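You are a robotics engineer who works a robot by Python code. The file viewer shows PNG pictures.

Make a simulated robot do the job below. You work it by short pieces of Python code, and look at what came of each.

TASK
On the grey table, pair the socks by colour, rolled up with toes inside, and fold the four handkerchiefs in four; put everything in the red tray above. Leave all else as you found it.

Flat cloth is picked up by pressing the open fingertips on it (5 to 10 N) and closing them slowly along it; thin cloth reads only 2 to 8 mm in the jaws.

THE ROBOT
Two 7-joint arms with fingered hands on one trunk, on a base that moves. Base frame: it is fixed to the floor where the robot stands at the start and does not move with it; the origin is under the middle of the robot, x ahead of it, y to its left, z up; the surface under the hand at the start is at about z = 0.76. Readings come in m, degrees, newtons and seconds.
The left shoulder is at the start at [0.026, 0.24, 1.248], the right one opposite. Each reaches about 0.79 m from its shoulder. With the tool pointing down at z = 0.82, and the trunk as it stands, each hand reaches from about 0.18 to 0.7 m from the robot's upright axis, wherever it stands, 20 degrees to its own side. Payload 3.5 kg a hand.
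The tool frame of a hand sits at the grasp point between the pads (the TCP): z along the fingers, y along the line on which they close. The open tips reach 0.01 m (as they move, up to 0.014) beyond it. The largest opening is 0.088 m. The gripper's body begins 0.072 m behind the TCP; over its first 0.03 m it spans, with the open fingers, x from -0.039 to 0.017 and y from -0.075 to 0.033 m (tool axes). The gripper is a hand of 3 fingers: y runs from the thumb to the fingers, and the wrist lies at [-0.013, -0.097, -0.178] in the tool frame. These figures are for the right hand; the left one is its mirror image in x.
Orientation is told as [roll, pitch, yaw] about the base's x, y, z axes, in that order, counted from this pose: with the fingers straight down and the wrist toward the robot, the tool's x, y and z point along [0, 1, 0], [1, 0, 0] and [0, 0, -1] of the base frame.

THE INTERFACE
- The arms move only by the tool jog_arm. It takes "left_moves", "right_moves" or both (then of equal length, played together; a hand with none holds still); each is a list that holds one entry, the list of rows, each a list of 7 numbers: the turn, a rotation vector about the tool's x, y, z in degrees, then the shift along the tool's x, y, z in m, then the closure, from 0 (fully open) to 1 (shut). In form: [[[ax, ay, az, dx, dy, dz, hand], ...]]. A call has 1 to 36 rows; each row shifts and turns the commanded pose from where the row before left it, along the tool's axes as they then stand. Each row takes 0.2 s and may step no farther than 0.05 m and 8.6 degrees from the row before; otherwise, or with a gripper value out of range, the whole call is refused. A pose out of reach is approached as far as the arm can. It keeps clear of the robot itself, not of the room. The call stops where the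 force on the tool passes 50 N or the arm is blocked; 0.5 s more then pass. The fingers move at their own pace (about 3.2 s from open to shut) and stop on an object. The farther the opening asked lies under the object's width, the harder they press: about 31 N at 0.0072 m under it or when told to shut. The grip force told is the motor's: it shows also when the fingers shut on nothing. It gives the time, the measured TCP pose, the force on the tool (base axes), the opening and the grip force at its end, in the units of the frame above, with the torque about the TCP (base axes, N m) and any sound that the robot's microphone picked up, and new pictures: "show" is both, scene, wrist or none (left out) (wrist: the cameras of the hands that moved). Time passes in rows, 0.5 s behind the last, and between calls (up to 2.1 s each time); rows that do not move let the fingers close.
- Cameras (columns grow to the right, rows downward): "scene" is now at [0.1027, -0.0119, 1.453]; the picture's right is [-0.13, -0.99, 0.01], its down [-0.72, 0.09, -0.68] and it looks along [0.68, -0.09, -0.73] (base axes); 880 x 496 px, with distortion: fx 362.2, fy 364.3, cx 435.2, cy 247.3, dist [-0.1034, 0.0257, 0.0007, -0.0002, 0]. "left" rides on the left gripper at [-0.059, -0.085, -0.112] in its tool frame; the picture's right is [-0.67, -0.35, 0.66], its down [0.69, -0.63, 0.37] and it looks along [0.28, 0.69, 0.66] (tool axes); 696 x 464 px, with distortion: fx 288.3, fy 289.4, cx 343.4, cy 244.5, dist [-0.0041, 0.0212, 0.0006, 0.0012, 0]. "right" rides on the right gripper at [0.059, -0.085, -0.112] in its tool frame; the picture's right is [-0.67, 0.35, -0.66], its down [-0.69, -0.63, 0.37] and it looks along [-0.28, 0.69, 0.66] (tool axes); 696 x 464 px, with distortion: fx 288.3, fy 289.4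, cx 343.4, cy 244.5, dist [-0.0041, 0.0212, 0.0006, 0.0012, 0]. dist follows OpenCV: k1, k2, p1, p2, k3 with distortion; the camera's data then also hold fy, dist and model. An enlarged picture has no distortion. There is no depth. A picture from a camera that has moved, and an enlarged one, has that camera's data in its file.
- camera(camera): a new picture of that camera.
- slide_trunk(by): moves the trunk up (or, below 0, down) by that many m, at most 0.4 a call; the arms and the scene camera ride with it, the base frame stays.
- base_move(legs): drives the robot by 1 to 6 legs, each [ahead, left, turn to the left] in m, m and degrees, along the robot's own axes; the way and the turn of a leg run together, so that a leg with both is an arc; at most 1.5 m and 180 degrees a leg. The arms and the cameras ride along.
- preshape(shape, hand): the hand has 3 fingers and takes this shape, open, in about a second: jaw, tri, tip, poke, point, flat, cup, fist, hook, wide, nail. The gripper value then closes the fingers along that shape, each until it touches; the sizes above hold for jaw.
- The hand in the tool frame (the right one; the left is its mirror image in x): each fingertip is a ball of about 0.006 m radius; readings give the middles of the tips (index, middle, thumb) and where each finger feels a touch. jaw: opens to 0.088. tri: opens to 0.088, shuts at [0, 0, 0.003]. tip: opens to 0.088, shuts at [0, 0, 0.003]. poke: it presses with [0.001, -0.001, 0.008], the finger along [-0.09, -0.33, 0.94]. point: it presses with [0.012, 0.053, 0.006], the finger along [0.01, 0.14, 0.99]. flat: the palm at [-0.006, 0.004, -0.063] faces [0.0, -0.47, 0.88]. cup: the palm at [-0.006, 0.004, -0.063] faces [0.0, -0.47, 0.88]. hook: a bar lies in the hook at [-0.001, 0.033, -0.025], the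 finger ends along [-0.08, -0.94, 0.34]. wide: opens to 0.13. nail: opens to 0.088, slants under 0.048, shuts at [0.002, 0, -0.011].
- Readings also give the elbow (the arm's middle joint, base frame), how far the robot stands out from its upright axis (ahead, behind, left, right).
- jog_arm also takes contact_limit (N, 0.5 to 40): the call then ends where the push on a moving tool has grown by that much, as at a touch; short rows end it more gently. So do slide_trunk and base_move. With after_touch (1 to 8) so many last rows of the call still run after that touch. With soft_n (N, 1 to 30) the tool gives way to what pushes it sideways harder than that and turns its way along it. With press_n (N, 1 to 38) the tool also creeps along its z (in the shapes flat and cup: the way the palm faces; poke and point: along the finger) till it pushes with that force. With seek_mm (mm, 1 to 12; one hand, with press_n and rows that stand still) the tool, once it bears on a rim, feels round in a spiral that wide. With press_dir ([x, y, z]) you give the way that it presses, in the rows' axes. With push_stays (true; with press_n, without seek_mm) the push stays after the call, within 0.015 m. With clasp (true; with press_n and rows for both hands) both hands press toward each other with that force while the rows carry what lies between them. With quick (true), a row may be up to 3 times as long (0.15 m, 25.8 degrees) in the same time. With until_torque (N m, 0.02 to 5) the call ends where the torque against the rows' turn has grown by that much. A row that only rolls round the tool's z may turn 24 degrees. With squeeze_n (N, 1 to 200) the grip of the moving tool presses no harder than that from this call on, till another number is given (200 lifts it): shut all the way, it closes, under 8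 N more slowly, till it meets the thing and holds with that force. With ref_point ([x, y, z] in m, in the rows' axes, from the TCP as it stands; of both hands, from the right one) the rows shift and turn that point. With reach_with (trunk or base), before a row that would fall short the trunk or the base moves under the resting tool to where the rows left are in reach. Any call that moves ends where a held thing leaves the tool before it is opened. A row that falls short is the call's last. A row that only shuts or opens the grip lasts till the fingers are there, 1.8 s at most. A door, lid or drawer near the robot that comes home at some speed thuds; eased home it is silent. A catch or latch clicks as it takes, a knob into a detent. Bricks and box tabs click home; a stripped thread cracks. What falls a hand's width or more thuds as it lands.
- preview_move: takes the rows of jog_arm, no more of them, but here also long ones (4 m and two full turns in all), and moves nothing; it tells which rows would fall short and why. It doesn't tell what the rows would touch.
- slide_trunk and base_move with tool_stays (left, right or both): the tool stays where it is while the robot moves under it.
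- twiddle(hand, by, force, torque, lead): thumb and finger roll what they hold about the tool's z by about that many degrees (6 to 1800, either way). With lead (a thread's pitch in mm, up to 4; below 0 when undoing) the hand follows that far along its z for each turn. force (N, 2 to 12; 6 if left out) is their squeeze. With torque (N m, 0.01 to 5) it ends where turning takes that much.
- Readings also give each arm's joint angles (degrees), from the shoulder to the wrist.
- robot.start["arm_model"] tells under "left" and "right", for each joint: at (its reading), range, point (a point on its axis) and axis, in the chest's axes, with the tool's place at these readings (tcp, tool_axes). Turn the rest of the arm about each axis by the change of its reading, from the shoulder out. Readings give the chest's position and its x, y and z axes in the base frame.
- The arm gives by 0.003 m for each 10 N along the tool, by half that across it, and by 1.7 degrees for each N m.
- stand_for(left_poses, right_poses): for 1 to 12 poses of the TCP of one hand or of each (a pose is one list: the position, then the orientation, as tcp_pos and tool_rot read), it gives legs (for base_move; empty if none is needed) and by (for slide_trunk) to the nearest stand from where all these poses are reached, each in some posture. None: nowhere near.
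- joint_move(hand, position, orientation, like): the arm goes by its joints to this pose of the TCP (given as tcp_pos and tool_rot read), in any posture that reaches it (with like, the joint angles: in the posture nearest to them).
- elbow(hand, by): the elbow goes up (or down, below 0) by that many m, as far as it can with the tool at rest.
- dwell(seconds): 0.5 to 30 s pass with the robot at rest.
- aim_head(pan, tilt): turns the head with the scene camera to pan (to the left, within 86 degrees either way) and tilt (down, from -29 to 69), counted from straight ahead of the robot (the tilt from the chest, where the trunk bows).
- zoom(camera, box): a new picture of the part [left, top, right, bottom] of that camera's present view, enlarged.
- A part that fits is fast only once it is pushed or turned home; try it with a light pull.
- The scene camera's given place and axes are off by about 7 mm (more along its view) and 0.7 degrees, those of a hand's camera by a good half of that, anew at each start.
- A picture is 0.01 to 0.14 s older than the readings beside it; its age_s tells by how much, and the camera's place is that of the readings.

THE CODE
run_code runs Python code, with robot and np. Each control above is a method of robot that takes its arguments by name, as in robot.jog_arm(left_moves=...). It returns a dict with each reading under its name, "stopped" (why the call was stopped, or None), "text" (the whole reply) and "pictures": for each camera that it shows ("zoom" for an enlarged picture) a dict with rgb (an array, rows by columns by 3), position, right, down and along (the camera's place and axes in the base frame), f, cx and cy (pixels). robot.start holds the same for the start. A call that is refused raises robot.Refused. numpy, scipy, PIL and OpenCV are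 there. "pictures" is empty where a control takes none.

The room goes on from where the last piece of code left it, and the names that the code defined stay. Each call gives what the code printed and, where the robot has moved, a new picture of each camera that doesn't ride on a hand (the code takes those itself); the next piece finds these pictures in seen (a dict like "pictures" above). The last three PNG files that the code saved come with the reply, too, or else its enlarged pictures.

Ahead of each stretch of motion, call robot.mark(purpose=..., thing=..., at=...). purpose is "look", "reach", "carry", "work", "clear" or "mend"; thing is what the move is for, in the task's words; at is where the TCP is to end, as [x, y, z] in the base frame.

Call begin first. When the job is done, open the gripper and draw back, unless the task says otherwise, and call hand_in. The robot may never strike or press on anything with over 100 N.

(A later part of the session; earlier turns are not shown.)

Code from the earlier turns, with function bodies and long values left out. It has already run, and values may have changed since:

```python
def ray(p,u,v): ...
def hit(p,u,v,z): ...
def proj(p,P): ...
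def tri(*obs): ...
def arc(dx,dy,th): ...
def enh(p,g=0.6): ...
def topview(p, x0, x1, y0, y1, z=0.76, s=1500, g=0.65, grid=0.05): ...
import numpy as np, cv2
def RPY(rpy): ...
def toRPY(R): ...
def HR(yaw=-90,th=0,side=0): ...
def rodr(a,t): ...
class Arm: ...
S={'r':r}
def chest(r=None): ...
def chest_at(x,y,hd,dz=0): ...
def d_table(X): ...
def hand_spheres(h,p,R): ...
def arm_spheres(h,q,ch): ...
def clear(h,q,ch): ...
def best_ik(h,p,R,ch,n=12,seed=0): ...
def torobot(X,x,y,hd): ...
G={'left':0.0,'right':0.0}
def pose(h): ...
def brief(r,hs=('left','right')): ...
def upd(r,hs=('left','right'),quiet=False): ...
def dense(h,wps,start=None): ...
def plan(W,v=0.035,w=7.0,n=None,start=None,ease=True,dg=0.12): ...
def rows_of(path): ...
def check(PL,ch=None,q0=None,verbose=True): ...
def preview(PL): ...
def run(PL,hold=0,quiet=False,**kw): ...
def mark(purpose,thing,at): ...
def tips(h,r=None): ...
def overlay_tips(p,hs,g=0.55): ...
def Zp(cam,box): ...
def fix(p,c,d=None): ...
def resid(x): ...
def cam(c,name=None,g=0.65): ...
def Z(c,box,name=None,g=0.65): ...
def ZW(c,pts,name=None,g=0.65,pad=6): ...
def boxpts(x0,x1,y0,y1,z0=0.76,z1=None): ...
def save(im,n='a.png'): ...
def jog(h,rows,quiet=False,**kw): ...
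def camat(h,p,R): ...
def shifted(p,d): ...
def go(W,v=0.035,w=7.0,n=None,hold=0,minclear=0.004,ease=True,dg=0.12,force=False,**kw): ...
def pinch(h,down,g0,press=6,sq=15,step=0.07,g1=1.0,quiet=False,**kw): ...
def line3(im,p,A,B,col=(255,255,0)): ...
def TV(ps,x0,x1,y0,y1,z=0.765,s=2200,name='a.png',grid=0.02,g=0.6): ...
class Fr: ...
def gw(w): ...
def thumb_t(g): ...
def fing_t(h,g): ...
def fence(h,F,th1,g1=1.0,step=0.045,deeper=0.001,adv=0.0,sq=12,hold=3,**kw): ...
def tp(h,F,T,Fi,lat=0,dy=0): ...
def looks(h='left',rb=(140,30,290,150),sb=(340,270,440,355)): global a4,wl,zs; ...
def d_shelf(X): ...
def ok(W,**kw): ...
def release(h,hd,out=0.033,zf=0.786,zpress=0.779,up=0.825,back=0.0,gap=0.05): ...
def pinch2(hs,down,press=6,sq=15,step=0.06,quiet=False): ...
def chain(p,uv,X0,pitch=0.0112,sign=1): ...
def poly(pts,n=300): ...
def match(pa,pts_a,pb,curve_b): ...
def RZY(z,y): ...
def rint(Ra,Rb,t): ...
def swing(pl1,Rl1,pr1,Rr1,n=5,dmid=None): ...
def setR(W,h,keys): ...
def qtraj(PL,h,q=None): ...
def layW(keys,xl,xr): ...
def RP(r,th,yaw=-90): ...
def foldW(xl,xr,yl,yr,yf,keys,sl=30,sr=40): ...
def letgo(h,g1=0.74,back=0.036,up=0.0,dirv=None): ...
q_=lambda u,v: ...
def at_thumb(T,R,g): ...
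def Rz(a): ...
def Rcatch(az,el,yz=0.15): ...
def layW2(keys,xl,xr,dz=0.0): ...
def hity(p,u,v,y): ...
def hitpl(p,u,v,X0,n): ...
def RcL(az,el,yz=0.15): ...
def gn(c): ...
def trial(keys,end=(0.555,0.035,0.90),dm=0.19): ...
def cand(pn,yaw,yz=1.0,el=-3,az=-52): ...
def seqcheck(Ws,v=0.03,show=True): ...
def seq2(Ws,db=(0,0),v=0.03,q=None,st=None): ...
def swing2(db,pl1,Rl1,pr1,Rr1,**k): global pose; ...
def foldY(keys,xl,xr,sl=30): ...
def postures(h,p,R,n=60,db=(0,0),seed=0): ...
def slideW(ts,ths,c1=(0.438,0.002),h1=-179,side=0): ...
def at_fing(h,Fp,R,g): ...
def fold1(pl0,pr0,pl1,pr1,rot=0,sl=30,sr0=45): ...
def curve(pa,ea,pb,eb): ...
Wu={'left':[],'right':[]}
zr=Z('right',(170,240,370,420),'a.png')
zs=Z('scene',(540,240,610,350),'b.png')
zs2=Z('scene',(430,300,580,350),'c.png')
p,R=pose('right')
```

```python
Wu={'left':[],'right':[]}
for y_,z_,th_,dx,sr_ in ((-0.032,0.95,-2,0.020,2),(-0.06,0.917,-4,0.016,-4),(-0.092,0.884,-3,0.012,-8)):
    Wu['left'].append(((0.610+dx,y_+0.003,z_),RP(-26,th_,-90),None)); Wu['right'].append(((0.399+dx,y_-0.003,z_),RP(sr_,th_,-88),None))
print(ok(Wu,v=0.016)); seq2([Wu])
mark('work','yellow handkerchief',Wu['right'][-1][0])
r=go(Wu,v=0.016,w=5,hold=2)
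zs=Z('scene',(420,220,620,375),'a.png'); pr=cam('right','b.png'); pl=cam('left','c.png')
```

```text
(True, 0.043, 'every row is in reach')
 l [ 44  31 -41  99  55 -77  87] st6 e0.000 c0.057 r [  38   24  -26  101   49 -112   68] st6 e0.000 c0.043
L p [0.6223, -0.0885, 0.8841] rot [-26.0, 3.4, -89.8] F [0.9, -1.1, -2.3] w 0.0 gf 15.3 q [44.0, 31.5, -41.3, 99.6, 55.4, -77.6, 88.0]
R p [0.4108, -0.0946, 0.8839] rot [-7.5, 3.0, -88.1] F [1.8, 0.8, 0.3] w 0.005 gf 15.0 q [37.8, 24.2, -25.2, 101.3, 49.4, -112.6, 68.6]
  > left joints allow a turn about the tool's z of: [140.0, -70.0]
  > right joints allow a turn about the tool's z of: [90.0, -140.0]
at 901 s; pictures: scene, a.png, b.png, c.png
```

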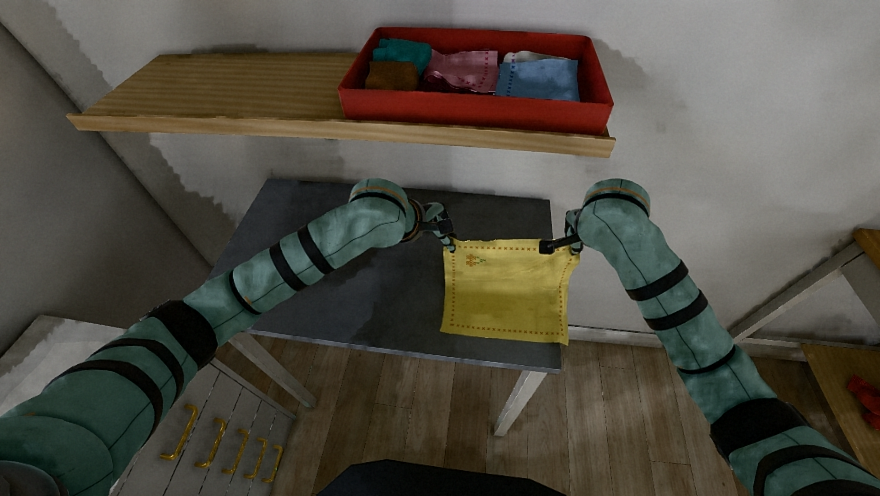

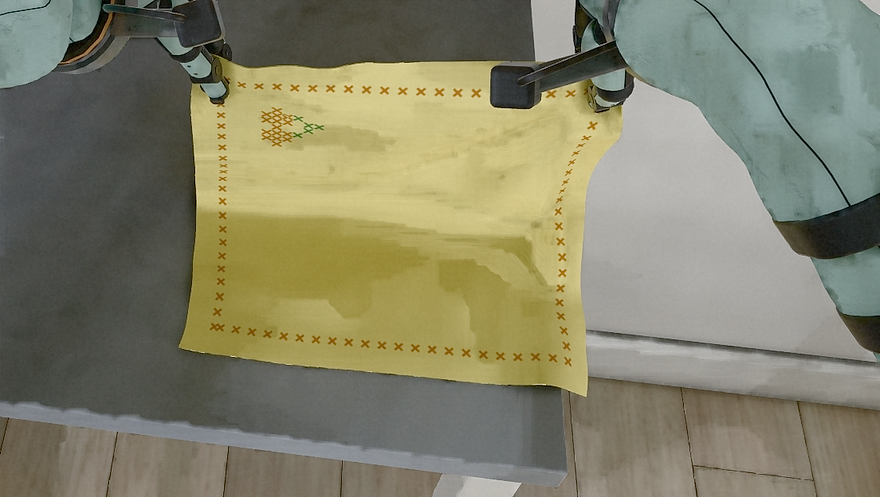

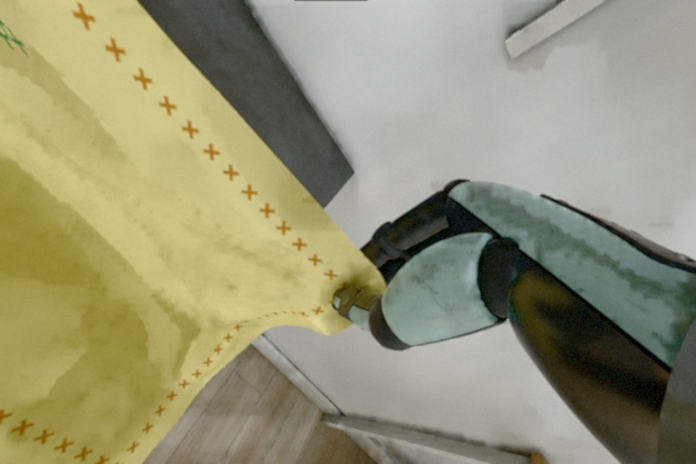

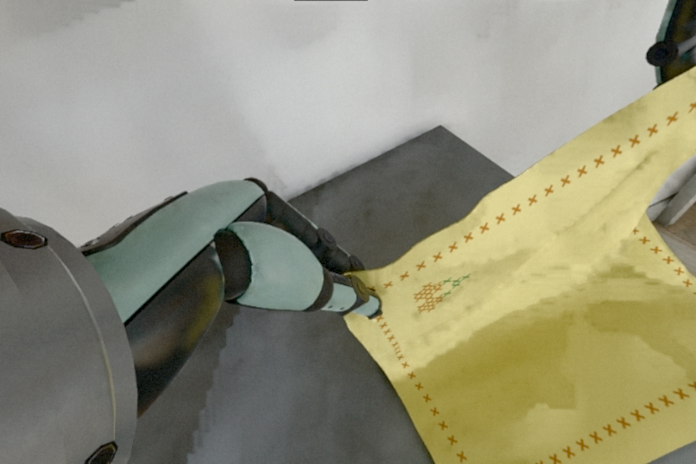

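```python
Pn={}
for k,uv in {'BL':(217,327),'mid':(398,346),'b17':(501,355),'BR':(568,362),'BRtip':(587,396),'R5':(560,288),'R5e':(582,288),'L5':(222,255)}.items(): Pn[k]=hit(zs,*uv,0.762); print(k,Pn[k].round(4))
d=Pn['BL']-Pn['BR']; ang=np.degrees(np.arctan2(d[1],d[0])); print('angle',ang,np.linalg.norm(d))
d=d/np.linalg.norm(d); nb=np.array([d[1],-d[0],0])
mid=(Pn['BL']+Pn['BR'])/2
pl1=mid+0.1045*d+0.006*nb; pr1=mid-0.1055*d+0.004*nb
pl0=np.array([0.620,-0.094]); pr0=np.array([0.410,-0.100])
Wf=fold1(pl0,pr0,pl1,pr1,rot=ang,sl=26)
keys=[(0.0,0.868,-2),(0.15,0.863,6),(0.42,0.859,17),(0.66,0.845,27),(0.86,0.82,34),(0.97,0.797,38),(1.0,0.785,38)]
Wf['right']=[((w[0][0],w[0][1],k[1]),RP(-8+8*k[0],k[2],-88+(ang-2)*k[0]),None) for w,k in zip(Wf['right'],keys)]
print(pl1.round(4),pr1.round(4),ok(Wf,v=0.018)); seq2([Wf])
mark('work','yellow handkerchief',Wf['right'][-1][0])
r=go(Wf,v=0.018,w=5,hold=1)
zs=Z('scene',(420,250,610,375),'a.png'); pr=cam('right','b.png'); pl=cam('left','c.png')
```

```text
BL [0.6103 0.0072 0.762 ]
mid [0.5025 0.0056 0.762 ]
b17 [0.4425 0.0036 0.762 ]
BR [0.4039 0.003  0.762 ]
BRtip [0.3949 0.0229 0.762 ]
R5 [ 0.4048 -0.0457  0.762 ]
R5e [ 0.3915 -0.0475  0.762 ]
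L5 [ 0.6125 -0.0424  0.762 ]
angle 1.1584914682193947 0.20636612297704074
[0.6117 0.0012 0.762 ] [ 0.4017 -0.001   0.762 ] (True, 0.015, 'every row is in reach')
 l [  5  18 -43 100 -51 -30 103] st21 e0.000 c0.015 r [  3  33 -42 109 -39 -53  97] st18 e0.000 c0.020
L p [0.6116, 0.0011, 0.7848] rot [-25.9, -38.1, -88.7] F [-0.9, -0.2, -0.6] w 0.0 gf 15.2 q [4.7, 18.0, -42.4, 99.7, -51.2, -30.1, 102.7]
R p [0.4009, -0.0011, 0.7851] rot [-0.4, -37.9, -88.4] F [0.9, 0.2, 1.5] w 0.0044 gf 14.8 q [3.5, 33.9, -42.6, 109.4, -38.1, -53.6, 97.7]
  > left joints allow a turn about the tool's z of: [290.0, -40.0]
  > right joints allow a turn about the tool's z of: [60.0, -140.0]
at 904 s; pictures: scene, a.png, b.png, c.png
```

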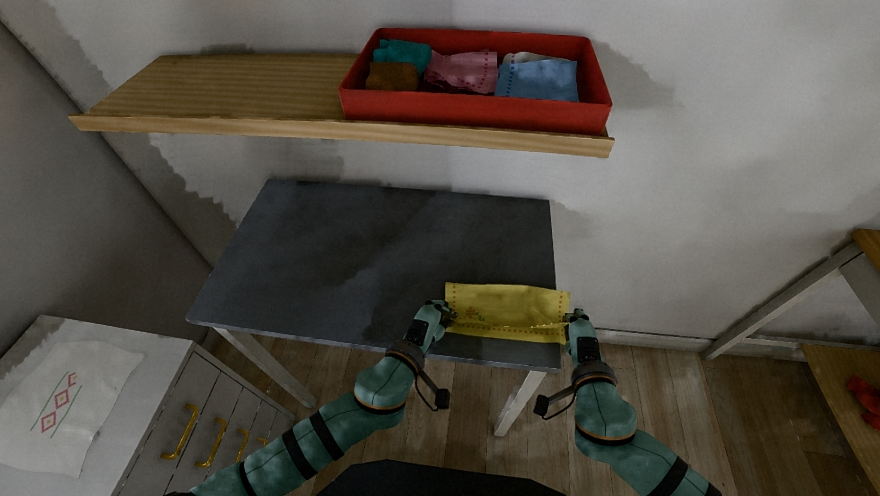

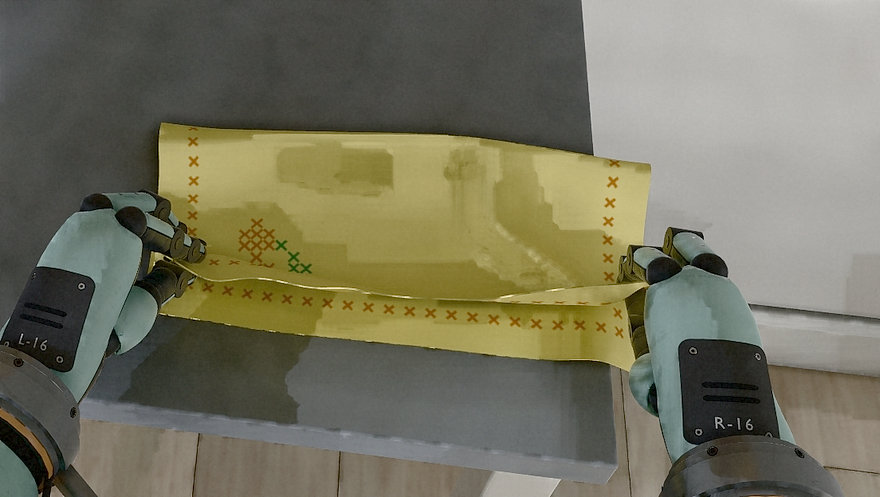

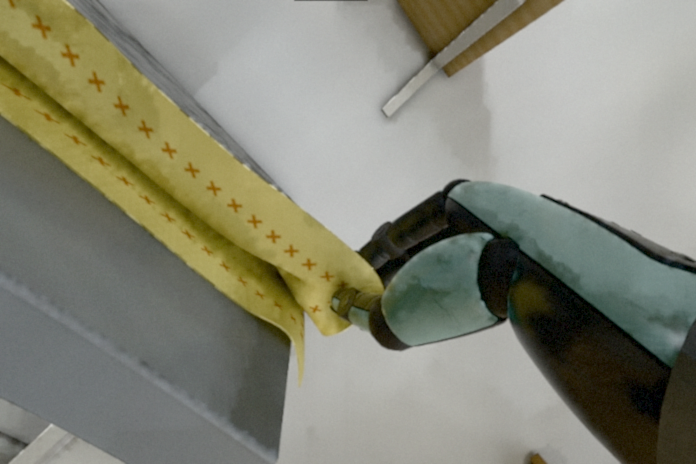

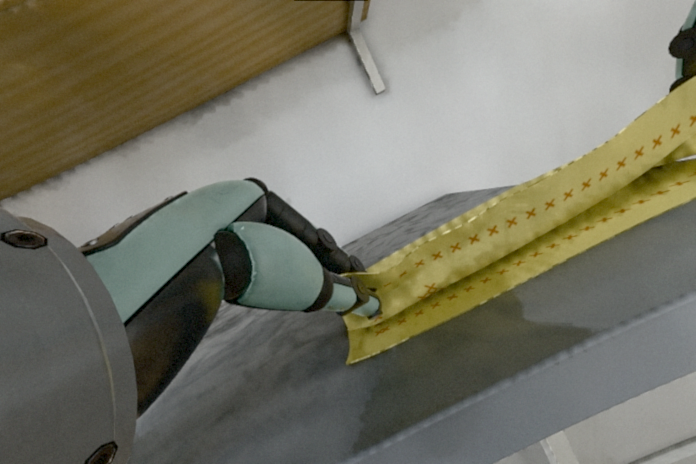

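```python
for k,uv in {'apexL':(193,126),'apexM':(400,134),'apexR':(615,159),'L1':(194,141),'L2':(194,161),'L4':(193,199),'R1':(614,182),'R2':(610,202),'R4':(608,240),'lowL':(208,288),'lowM':(409,311),'lowR':(619,331)}.items(): print(k,hit(zs,*uv,0.762).round(4),hit(zs,*uv,0.772).round(4))
Wr={h:letgo(h) for h in ('left','right')}
print(ok(Wr,v=0.012),[(h,[w[0].round(3) for w in Wr[h]]) for h in Wr])
```

```text
apexL [ 0.6157 -0.0854  0.762 ] [ 0.6152 -0.0789  0.772 ]
apexM [ 0.5077 -0.0941  0.762 ] [ 0.509  -0.0875  0.772 ]
apexR [ 0.398  -0.0927  0.762 ] [ 0.401  -0.0861  0.772 ]
L1 [ 0.6142 -0.0762  0.762 ] [ 0.6138 -0.0699  0.772 ]
L2 [ 0.6129 -0.0641  0.762 ] [ 0.6125 -0.058   0.772 ]
L4 [ 0.6111 -0.0417  0.762 ] [ 0.6107 -0.0359  0.772 ]
R1 [ 0.3996 -0.0787  0.762 ] [ 0.4026 -0.0724  0.772 ]
R2 [ 0.4025 -0.0666  0.762 ] [ 0.4055 -0.0605  0.772 ]
R4 [ 0.4051 -0.0447  0.762 ] [ 0.4081 -0.0389  0.772 ]
lowL [0.5987 0.0066 0.762 ] [0.5985 0.0116 0.772 ]
lowM [0.502  0.0062 0.762 ] [0.5034 0.0112 0.772 ]
lowR [0.4037 0.0037 0.762 ] [0.4067 0.0088 0.772 ]
(True, 0.015, 'every row is in reach') [('left', [array([ 0.613, -0.004,  0.793]), array([0.618, 0.011, 0.792]), array([0.624, 0.028, 0.793])]), ('right', [array([ 0.401, -0.006,  0.793]), array([0.401, 0.01 , 0.792]), array([0.4  , 0.028, 0.793])])]
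at 904 s; pictures: scene
```

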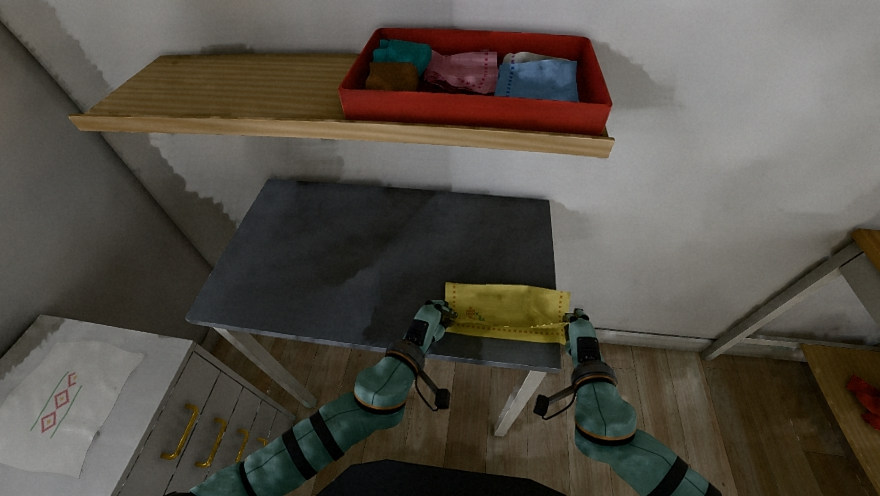

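```python
pL,RL=pose('left'); pR,RR=pose('right')
Wa={'left':[(pL+[0,-0.020,0.022],RP(-26,33,-89),None),(pL+[0,-0.020,0.014],RP(-26,37,-89),None),(pL+[0,-0.011,-0.002],RP(-26,40,-89),None)],
    'right':[(pR+[0,-0.014,0.018],RP(0,33,-88.5),None),(pR+[0,-0.013,0.011],RP(0,37,-88.5),None),(pR+[0,-0.005,-0.003],RP(0,40,-88.5),None)]}
print(ok(Wa,v=0.012))
mark('work','yellow handkerchief',Wa['right'][-1][0])
r=go(Wa,v=0.012,w=5)
zs=Z('scene',(420,250,610,375),'a.png')
Wr={h:letgo(h) for h in ('left','right')}
mark('clear','yellow handkerchief',Wr['right'][-1][0])
r=go(Wr,v=0.012,w=5,dg=0.09,hold=1)
zs=Z('scene',(420,250,610,375),'b.png'); pr=cam('right','c.png')
```

```text
(True, 0.01, 'every row is in reach')
L p [0.6113, -0.0099, 0.7823] rot [-25.8, -39.9, -89.3] F [-1.0, -1.8, -2.9] w 0.0 gf 15.2 q [4.6, 15.6, -39.5, 96.5, -57.6, -25.0, 103.8]
R p [0.4007, -0.0063, 0.7815] rot [0.3, -40.3, -88.9] F [0.9, -0.1, 0.6] w 0.0044 gf 14.7 q [2.9, 32.2, -41.5, 106.7, -44.5, -50.5, 101.0]
  > left joints allow a turn about the tool's z of: [180.0, -40.0]
  > right joints allow a turn about the tool's z of: [70.0, -140.0]
L p [0.6249, 0.0168, 0.79] rot [-25.8, -39.9, -89.3] F [0.6, 0.9, -2.7] w 0.0291 gf 0.1 q [0.4, 19.1, -40.5, 103.1, -56.1, -26.6, 102.8]
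R p [0.4, 0.0233, 0.7906] rot [0.4, -40.3, -88.9] F [1.6, -1.8, 1.0] w 0.0281 gf 0.0 q [-1.1, 34.4, -42.6, 112.6, -45.0, -53.2, 101.2]
  > left joints allow a turn about the tool's z of: [190.0, -40.0]
  > right joints allow a turn about the tool's z of: [60.0, -150.0]
at 908 s; pictures: scene, a.png, b.png, c.png
```

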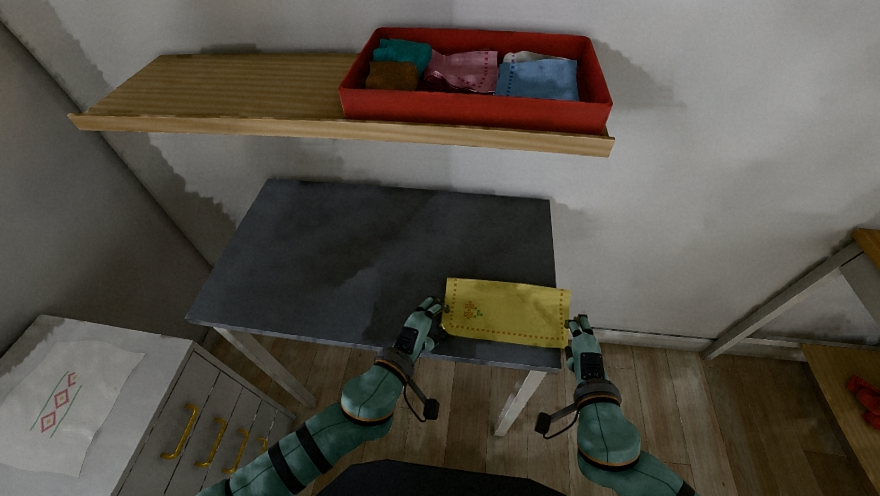

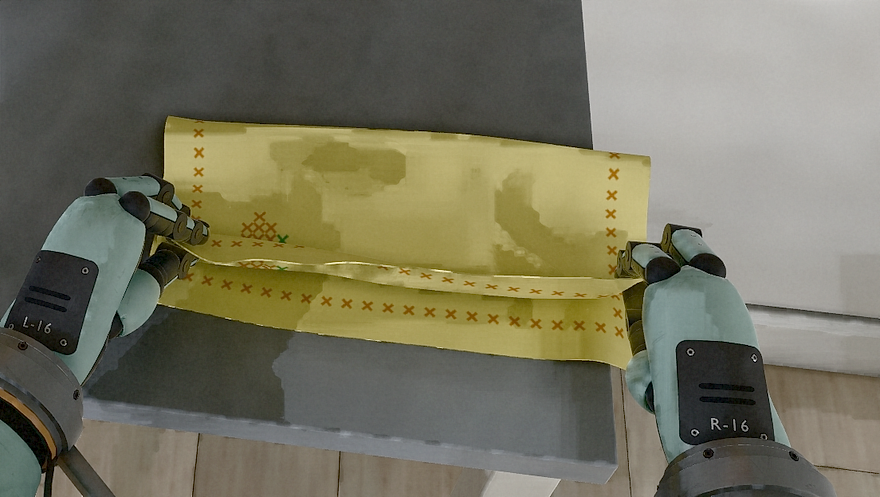

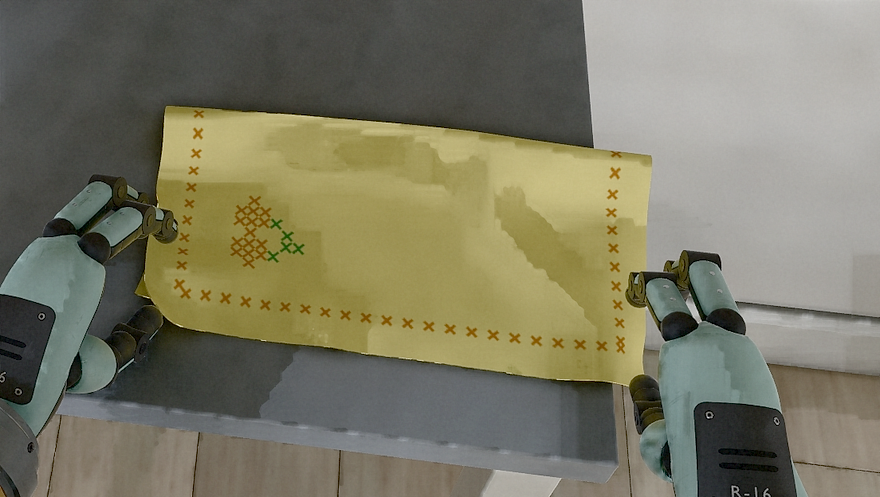

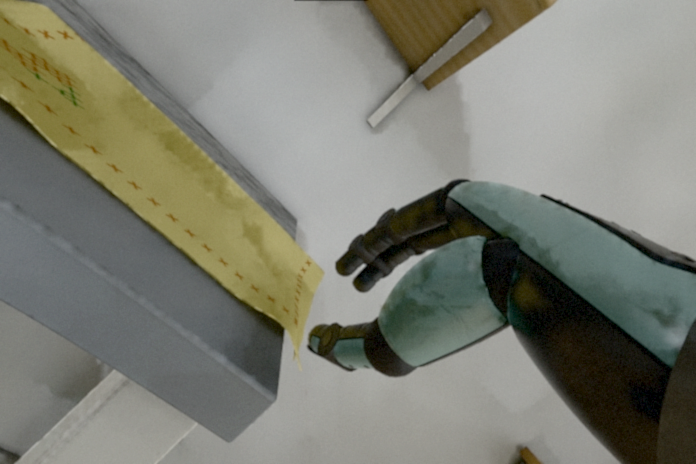

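```python
zs2=Z('scene',(432,300,482,350),'a.png'); pl=cam('left','b.png'); zl=ZW('left',[(0.59,-0.03,0.755),(0.65,-0.03,0.755),(0.59,0.045,0.755),(0.65,0.045,0.79)],'c.png')
```

```text
at 908 s; pictures: a.png, b.png, c.png
```

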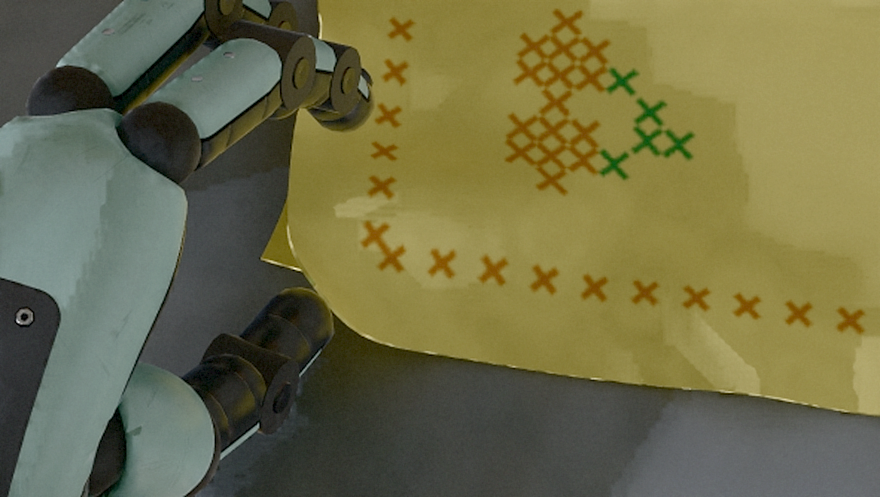

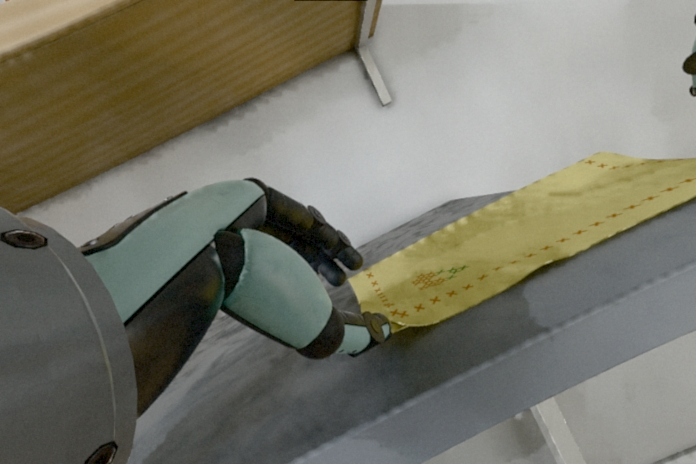

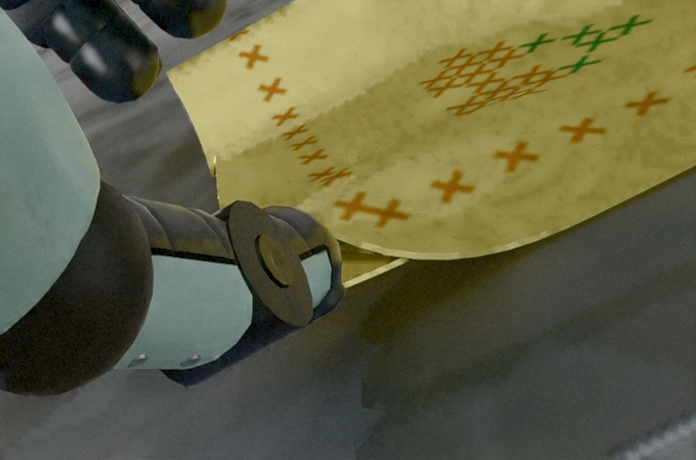

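```python
for k,uv in {'TL':(182,290),'TR':(622,346),'frontR':(600,382),'backR':(615,152),'backM':(420,125),'backL':(199,108),'frontL':(200,329),'endR':(645,270),'endL':(158,200)}.items(): print(k,hit(zs,*uv,0.766).round(4))
pL,RL=pose('left'); pR,RR=pose('right')
db=np.array([-0.02,-0.055])
F=Fr((0.408,-0.029,0),1)
k0=tp('right',F,(-0.075,0.748),(-0.033,0.792))
W1={'left':[(pL+[0.012,0.016,0.002],RL,0.62),(pL+[0.032,0.042,0.014],RP(-24,28,-93),0.6),((0.68,0.086,0.82),RP(-22,14,-97),0.58)],
    'right':[(pR+[-0.012,0.014,0.002],RP(0,40,-78),0.6),((0.372,0.04,0.788),HR(-42,42),0.55),(k0[0]-np.r_[db,0],k0[1],k0[2])]}
print(k0[0].round(3),round(k0[2],2),ok(W1))
st={h:(pose(h)[0],pose(h)[1],G[h]) for h in ('left','right')}; q={h:np.array(S['r'][h+'_joint angles'],float) for h in st}
seq2([{h:[W1[h][i]] for h in W1} for i in range(3)],st=st,q=q)
st2={h:(v[0]+np.r_[db,0],v[1],v[2]) for h,v in st.items()}
ks=[((-0.042,.730),(0,.779)),((-0.008,.731),(.032,.780)),((-0.0105,.744),(.023,.779)),((-0.012,.757),(.012,.778)),((-0.0115,.7675),(0,.7735))]
seq2([{'right':[tp('right',F,*k)]} for k in ks],db=db,st=st2,q=q)
```

```text
TL [0.6109 0.012  0.766 ]
TR [0.4044 0.0139 0.766 ]
frontR [0.4158 0.0331 0.766 ]
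backR [ 0.3992 -0.0934  0.766 ]
backM [ 0.4981 -0.0974  0.766 ]
backL [ 0.6135 -0.0935  0.766 ]
frontL [0.6002 0.0309 0.766 ]
endR [ 0.3902 -0.0273  0.766 ]
endL [ 0.6283 -0.0357  0.766 ]
[ 0.352 -0.03   0.772] 0.44 (False, 0.022, 'right hand would fall short: row 8, 9, 10, 11, 12, 13, 14 (row 8: joint 7 at its end (1 is at the shoulder); short by 0.001 m and 6.0 degrees; another')
 l [ -3  21 -40 106 -58 -26 104] st1 e0.000 c0.022 r [ -1  45 -44 114 -49 -42 105] st4 e0.000 c0.031
 l [  2  35 -46 118 -21 -42  91] st8 e0.000 c0.032 r [ 40  69 -93 104 -90 -45 170] st33 e0.011 c0.047
 l [  9  46 -48 129  10 -57  88] st5 e0.000 c0.066 r [  80   53 -145   97  -87  -65  170] st16 e0.109 c0.061
 r [  79   47 -145   95  -82  -69  170] st2 e0.109 c0.046
 r [  79   42 -145   95  -78  -70  170] st1 e0.109 c0.023
 r [  81   44 -145   96  -80  -66  170] st1 e0.105 c0.023
 r [  83   46 -145   98  -82  -61  170] st2 e0.097 c0.032
 r [  84   47 -145   99  -83  -58  170] st1 e0.089 c0.041
at 908 s; pictures: scene
```

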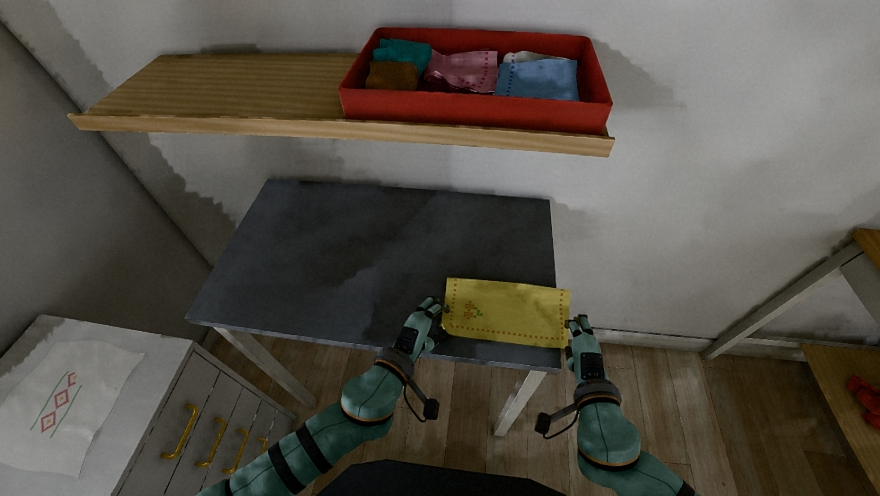

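```python
print(postures('right',k0[0]-np.r_[db,0],k0[1],n=40))
for mids in ([RP(12,36,-85),RP(30,28,-68),RP(22,36,-35)],[RP(15,34,-88),RP(38,26,-75),RP(30,34,-40)],[RP(15,30,-85),RP(30,15,-65),RP(18,28,-30)],[RP(15,40,-88),RP(42,38,-80),RP(32,42,-42)]):
    Wr_=[(pR+[-0.012,0.014,0.002],mids[0],0.6),((0.372,0.045,0.792),mids[1],0.55),((0.366,0.04,0.785),mids[2],0.5),(k0[0]-np.r_[db,0],k0[1],k0[2])]
    print(ok({'right':Wr_}))
    st={h:(pose(h)[0],pose(h)[1],G[h]) for h in ('left','right')}; q={h:np.array(S['r'][h+'_joint angles'],float) for h in st}
    seq2([{'right':[w]} for w in Wr_],st=st,q=q)
    st2={h:(v[0]+np.r_[db,0],v[1],v[2]) for h,v in st.items()}
    seq2([{'right':[tp('right',F,*k) for k in ks]}],db=db,st=st2,q=q)
```

```text
[[  28.       8.      36.      53.     135.    -152.     -45.       0.921]
 [  27.      11.      29.      53.     135.    -144.     -50.       0.921]
 [  29.       7.      38.      53.     135.    -155.     -43.       0.922]
 [  30.       6.      43.      53.     136.    -162.     -38.       0.923]
 [  30.       6.      43.      53.     136.    -162.     -38.       0.923]
 [  24.      29.     -11.      53.     153.    -112.     -74.       0.943]
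 [  24.      30.     -13.      53.     154.    -111.     -75.       0.945]
 [  41.      48.     -72.      54.    -161.     -91.    -105.       1.019]
 [  41.      48.     -72.      54.    -160.     -91.    -105.       1.02 ]
 [  54.      49.    -103.      54.    -133.     -93.    -117.       1.054]
 [  55.      49.    -105.      54.    -132.     -93.    -118.       1.055]
 [  60.      47.    -118.      53.    -119.     -96.    -122.       1.066]
 [  26.      12.      26.      53.    -155.     142.      17.       0.921]
 [  25.      14.      21.      53.    -147.     137.      21.       0.922]
 [  25.      32.     -18.      53.     -92.     108.      34.       0.95 ]
 [  28.      39.     -35.      53.     -71.      99.      32.       0.972]
 [  31.      42.     -44.      53.     -62.      96.      30.       0.983]
 [  42.      49.     -75.      54.     -32.      91.      20.       1.023]
 [  50.      49.     -94.      54.     -16.      91.      12.       1.044]
 [  58.      48.    -112.      53.      -2.      94.       3.       1.061]
 [  61.      46.    -120.      53.       4.      97.      -1.       1.067]]
(True, 0.031, 'every row is in reach')
 r [ -1  46 -41 115 -42 -36 108] st6 e0.000 c0.031
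 r [  1  53 -31 102 -53  18 110] st11 e0.000 c0.051
 r [ 14  49 -31  81 -58  62  74] st11 e0.000 c0.080
 r [ 30  41 -40  53 -65  97  31] st9 e0.000 c0.074
 r [ 28  42 -40  69 -69  79  50] st5 e0.000 c0.031
(True, 0.031, 'every row is in reach')
 r [ -1  46 -41 116 -38 -37 107] st6 e0.000 c0.031
 r [  0  52 -30 101 -47  19 110] st11 e0.000 c0.052
 r [ 16  50 -34  78 -56  64  78] st9 e0.000 c0.079
 r [ 30  41 -41  53 -64  97  31] st8 e0.000 c0.074
 r [ 28  42 -41  69 -68  78  49] st5 e0.000 c0.031
(True, 0.031, 'every row is in reach')
 r [  2  50 -42 117 -28 -36 102] st6 e0.000 c0.031
 r [ 27  70 -64 105 -13   6  99] st8 e0.000 c0.055
 r [ 31  63 -62  86 -33  46  69] st7 e0.000 c0.085
 r [ 37  47 -61  53 -44  92  25] st10 e0.000 c0.074
 r [ 37  49 -62  69 -44  70  42] st5 e0.000 c0.031
(False, 0.031, 'right hand would fall short: row 6, 7, 8, 9, 10, 11, 12, 13, 14, 15, 16, 17 (row 6: joint 7 at its end (1 is at the shoulder); short by 0.002 m and 3.')
 r [ -4  44 -40 112 -56 -35 119] st7 e0.000 c0.031
 r [  8  64 -52 109 -82 -24 170] st24 e0.053 c0.047
 r [ 35  72 -79 110 -95 -20 170] st21 e0.107 c0.075
 r [  80   53 -145   97  -87  -65  170] st14 e0.118 c0.061
 r [  84   47 -145   99  -83  -58  170] st14 e0.127 c0.044
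at 908 s; pictures: scene
```

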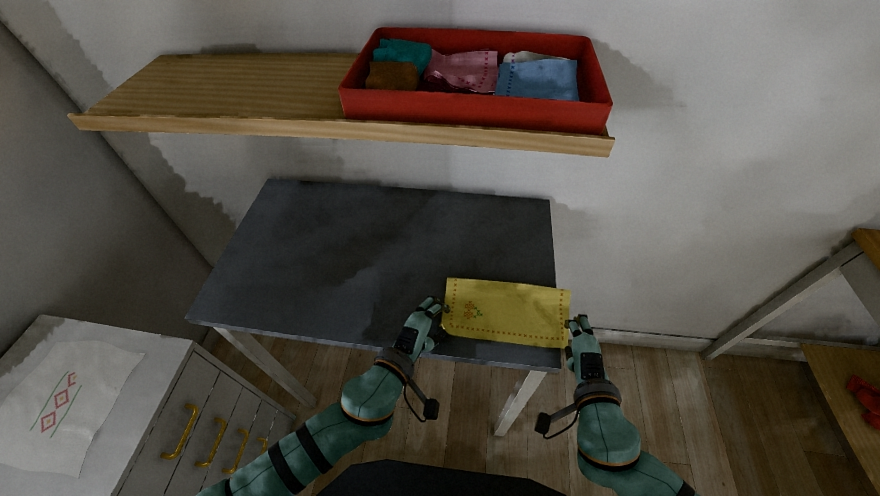

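```python
W1={'left':[(pL+[0.012,0.014,0.001],RL,0.62),(pL+[0.028,0.034,0.008],RP(-25,33,-91),0.6),(pL+[0.043,0.053,0.02],RP(-24,24,-94),0.6),((0.68,0.086,0.82),RP(-22,14,-97),0.58)],
    'right':[(pR+[-0.012,0.014,0.002],RP(12,36,-85),0.6),((0.372,0.045,0.792),RP(30,28,-68),0.55),((0.366,0.04,0.785),RP(22,36,-35),0.5),(k0[0]-np.r_[db,0],k0[1],k0[2])]}
print(ok(W1,w=7))
mark('reach','yellow handkerchief',k0[0])
r=go(W1,v=0.02,w=7)
r=upd(robot.base_move(legs=[[0.055,-0.02,0]])); print(r['stopped'])
Bs=[(0.37,0.06,0.75),(0.65,0.06,0.75),(0.37,-0.11,0.78),(0.65,-0.11,0.78)]
zs=ZW('scene',Bs,'a.png'); pr=cam('right','b.png'); zr=ZW('right',[(0.385,0.04,0.735),(0.385,-0.1,0.735),(0.43,0.04,0.78),(0.43,-0.1,0.78)],'c.png')
```

```text
(True, 0.022, 'every row is in reach')
L p [0.6798, 0.0861, 0.8202] rot [-22.1, -14.4, -96.8] F [-1.5, -1.8, -2.2] w 0.0362 gf 0.1 q [8.6, 46.4, -48.3, 129.8, 9.0, -57.1, 88.7]
R p [0.3724, 0.0246, 0.7723] rot [0.0, -46.6, 1.1] F [0.5, 1.7, 1.1] w 0.0477 gf 0.1 q [29.8, 42.1, -41.7, 54.5, -63.4, 96.0, 31.6]
  > left joints allow a turn about the tool's z of: [300.0, -70.0]
  > right joints allow a turn about the tool's z of: [170.0, -360.0]
L p [0.6598, 0.0318, 0.8201] rot [-22.1, -14.4, -96.7] F [0.5, -1.3, -1.7] w 0.0362 gf 0.0 q [8.6, 46.4, -48.3, 129.9, 9.0, -57.2, 88.7]
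R p [0.3523, -0.0306, 0.7719] rot [0.3, -46.6, 1.0] F [0.6, 1.4, 1.9] w 0.0477 gf 0.0 q [29.8, 42.2, -41.8, 54.5, -63.4, 96.1, 31.7]
None
at 913 s; pictures: scene, a.png, b.png, c.png
```

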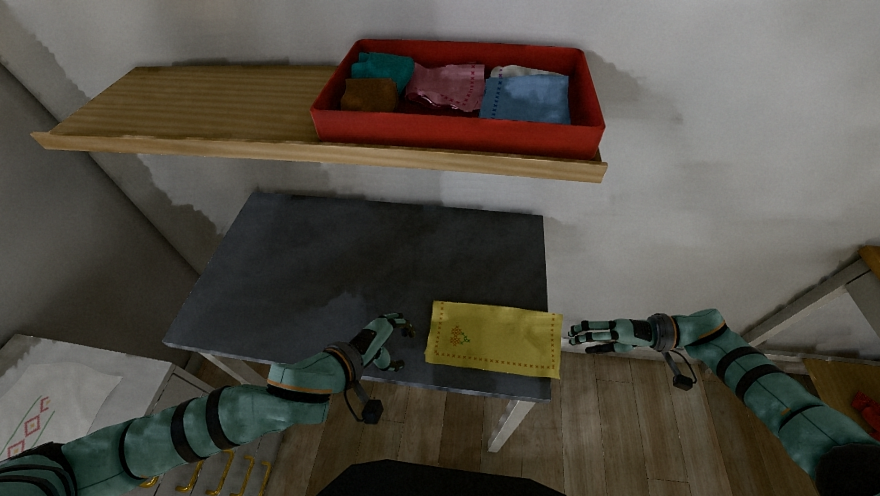

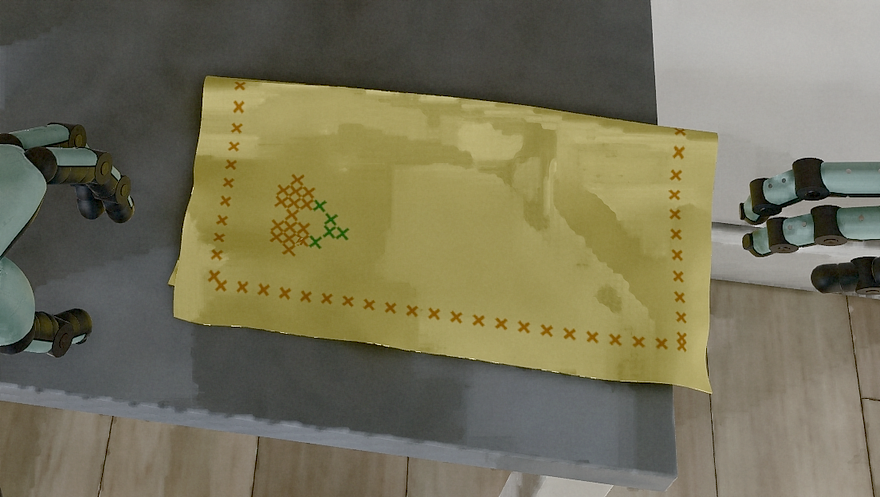

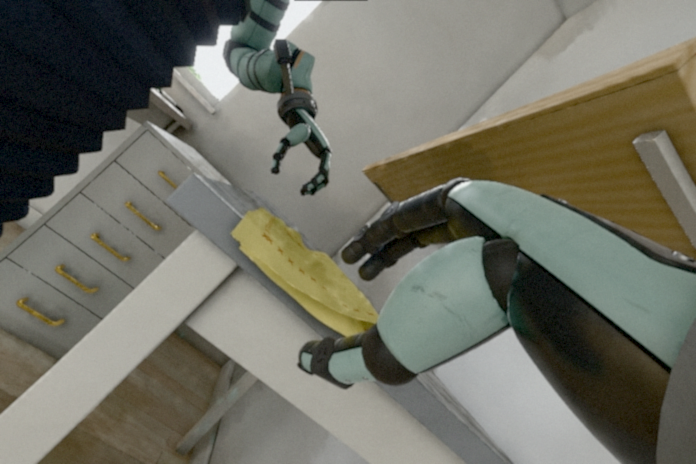

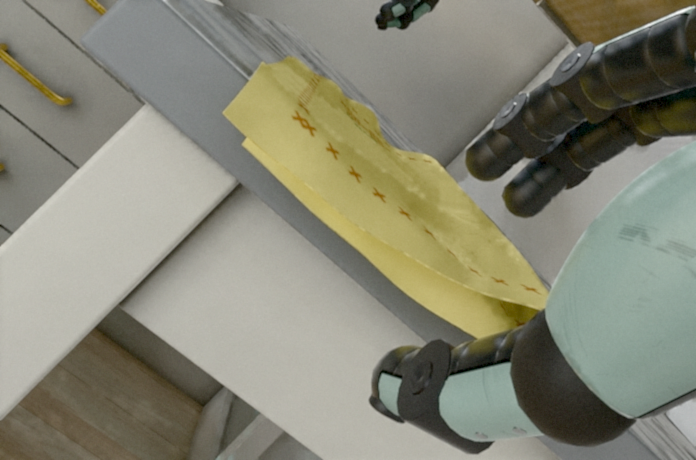

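```python
def hitx(p,u,v,x):
    o,d=ray(p,u,v); return o+d*(x-o[0])/d[0]
print(np.round(zr['position'],3))
for uv in ((243,144),(300,200),(360,252),(420,303),(477,338)): print('low',uv,hitx(zr,*uv,0.391).round(4),hitx(zr,*uv,0.398).round(4))
for uv in ((223,112),(320,194),(400,251),(480,293)): print('up',uv,hitx(zr,*uv,0.391).round(4))
print('table lower edge',hitx(zr,330,255,0.408).round(4),'corner',hitx(zr,84,42,0.408).round(4))
print('TRtip',tri((zr,223,112),(zs,711,393)),'TRst',tri((zr,304,123),(zs,682,342)),'s4',tri((zr,405,213),(zs,678,255)))
Pn={}
for k,uv in {'TL':(217,281),'TLtip':(174,318),'BLtip':(168,286),'TR':(682,342),'frontR':(620,379),'backR':(680,130),'backM':(460,99),'backL':(240,77),'frontL':(240,326),'endR':(711,255),'endL':(188,200),'tableside':(675,430)}.items(): Pn[k]=hit(zs,*uv,0.766); print(k,Pn[k].round(4))
```

```text
[0.214 0.025 0.785]
low (243, 144) [0.391  0.0205 0.7491] [0.398  0.0203 0.7476]
low (300, 200) [ 0.391  -0.0011  0.748 ] [ 0.398  -0.0021  0.7465]
low (360, 252) [ 0.391  -0.0239  0.7482] [ 0.398  -0.0258  0.7468]
low (420, 303) [ 0.391  -0.048   0.7487] [ 0.398  -0.0509  0.7473]
low (477, 338) [ 0.391  -0.0695  0.7523] [ 0.398  -0.0732  0.751 ]
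up (223, 112) [0.391  0.0299 0.7519]
up (320, 194) [ 0.391  -0.0038  0.7529]
up (400, 251) [ 0.391  -0.0322  0.7561]
up (480, 293) [ 0.391  -0.0597  0.7629]
table lower edge [ 0.408  -0.0224  0.7378] corner [0.408  0.0689 0.7376]
TRtip (array([0.3902, 0.0299, 0.752 ]), [0.0001, 0.0001]) TRst (array([0.404 , 0.0124, 0.7626]), [0.0003, 0.0003]) s4 (array([ 0.4033, -0.0282,  0.7635]), [0.0005, 0.0005])
TL [0.6111 0.0135 0.766 ]
TLtip [0.6278 0.033  0.766 ]
BLtip [0.6328 0.0187 0.766 ]
TR [0.405  0.0141 0.766 ]
frontR [0.4324 0.034  0.766 ]
backR [ 0.3992 -0.0911  0.766 ]
backM [ 0.505  -0.0945  0.766 ]
backL [ 0.6141 -0.0928  0.766 ]
frontL [0.5981 0.0327 0.766 ]
endR [ 0.3893 -0.0284  0.766 ]
endL [ 0.63   -0.0239  0.766 ]
tableside [0.4103 0.0526 0.766 ]
at 913 s; pictures: none, as the robot has not moved
```

```python
F=Fr((0.408,-0.033,0),0.5)
ks=[((-0.042,.731),(0,.780)),((-0.008,.7315),(.032,.780)),((-0.009,.744),(.024,.779)),((-0.0105,.757),(.013,.778)),((-0.0105,.7675),(0.001,.7735))]
W2={'right':[tp('right',F,*k) for k in ks]}
print(ok(W2,v=0.011,w=5,dg=0.06,ease=False),[round(w[2],2) for w in W2['right']])
mark('reach','yellow handkerchief',W2['right'][-1][0])
r=go(W2,v=0.011,w=5,dg=0.06,ease=False,hold=2,squeeze_n=12)
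print(r['right_fingertips'])
zs=ZW('scene',[(0.36,0.05,0.75),(0.47,0.05,0.75),(0.36,-0.11,0.79),(0.47,-0.11,0.79)],'a.png'); zr=Z('right',(240,200,440,400),'b.png')
```

```text
(True, 0.032, 'every row is in reach') [0.4, 0.42, 0.59, 0.78, 0.99]
R p [0.4029, -0.0324, 0.7727] rot [-0.3, -38.2, 0.7] F [2.0, 1.8, 2.7] w 0.0 gf 11.9 q [28.7, 42.8, -42.3, 69.4, -65.7, 76.2, 49.9]
  > right joints allow a turn about the tool's z of: [60.0, -220.0]
[[0.0058, 0.0042, 0.0047], [-0.0097, 0.0021, 0.0042], [-0.0003, -0.0091, 0.0036]]
at 917 s; pictures: scene, a.png, b.png
```

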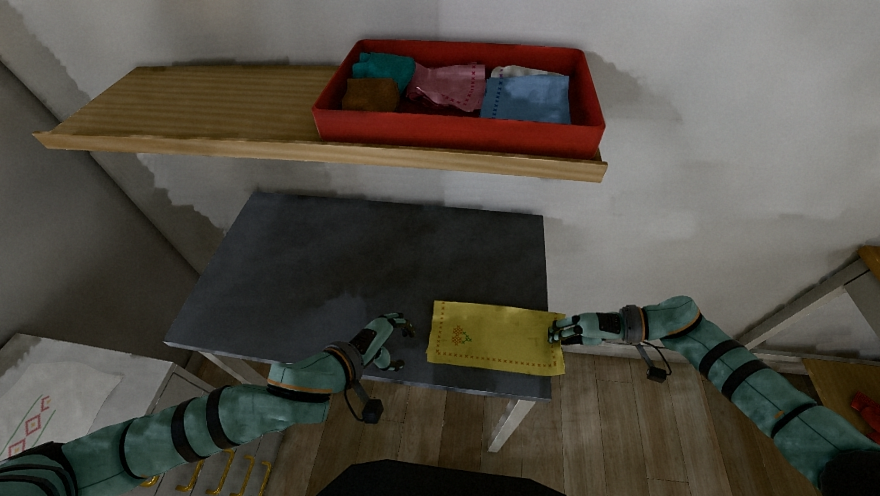

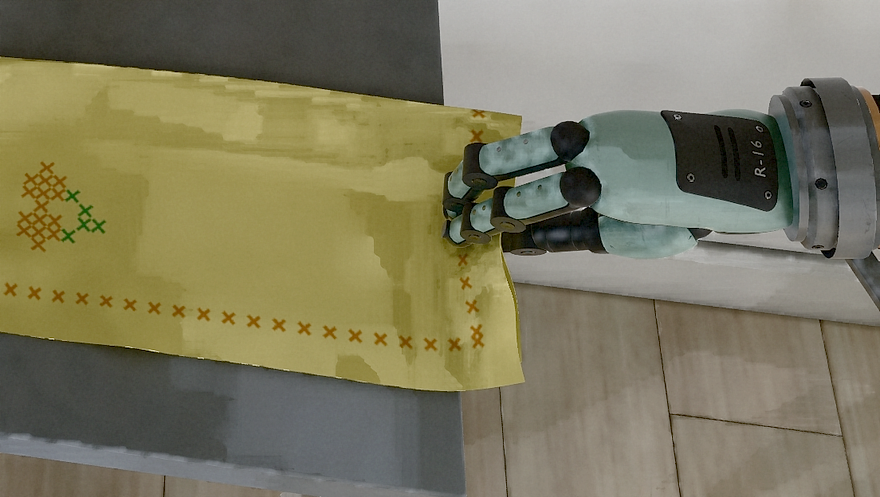

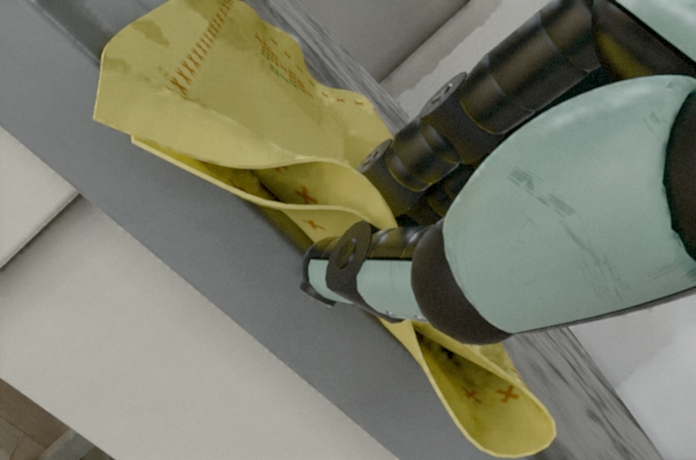

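```python
y0=-0.0325
W3={'right':[((0.392,y0,0.80),HR(0.5,36),1),((0.362,y0,0.83),HR(0.5,30),1),((0.329,y0,0.848),HR(0.5,24),1)]}
print(ok(W3,v=0.014)); seq2([W3])
mark('work','yellow handkerchief',W3['right'][-1][0])
r=go(W3,v=0.014,w=5,hold=1)
zs=ZW('scene',[(0.30,0.06,0.75),(0.58,0.06,0.75),(0.30,-0.11,0.86),(0.58,-0.11,0.78)],'a.png'); pr=cam('right','b.png')
```

```text
(True, 0.054, 'every row is in reach')
 r [ 30  62 -41  88 -70  72  68] st6 e0.000 c0.054
R p [0.3287, -0.0331, 0.8474] rot [0.3, -23.9, 0.2] F [0.6, 1.1, 0.8] w 0.0 gf 12.5 q [30.6, 62.0, -41.4, 88.2, -69.8, 71.8, 68.9]
  > right joints allow a turn about the tool's z of: [50.0, -230.0]
at 920 s; pictures: scene, a.png, b.png
```

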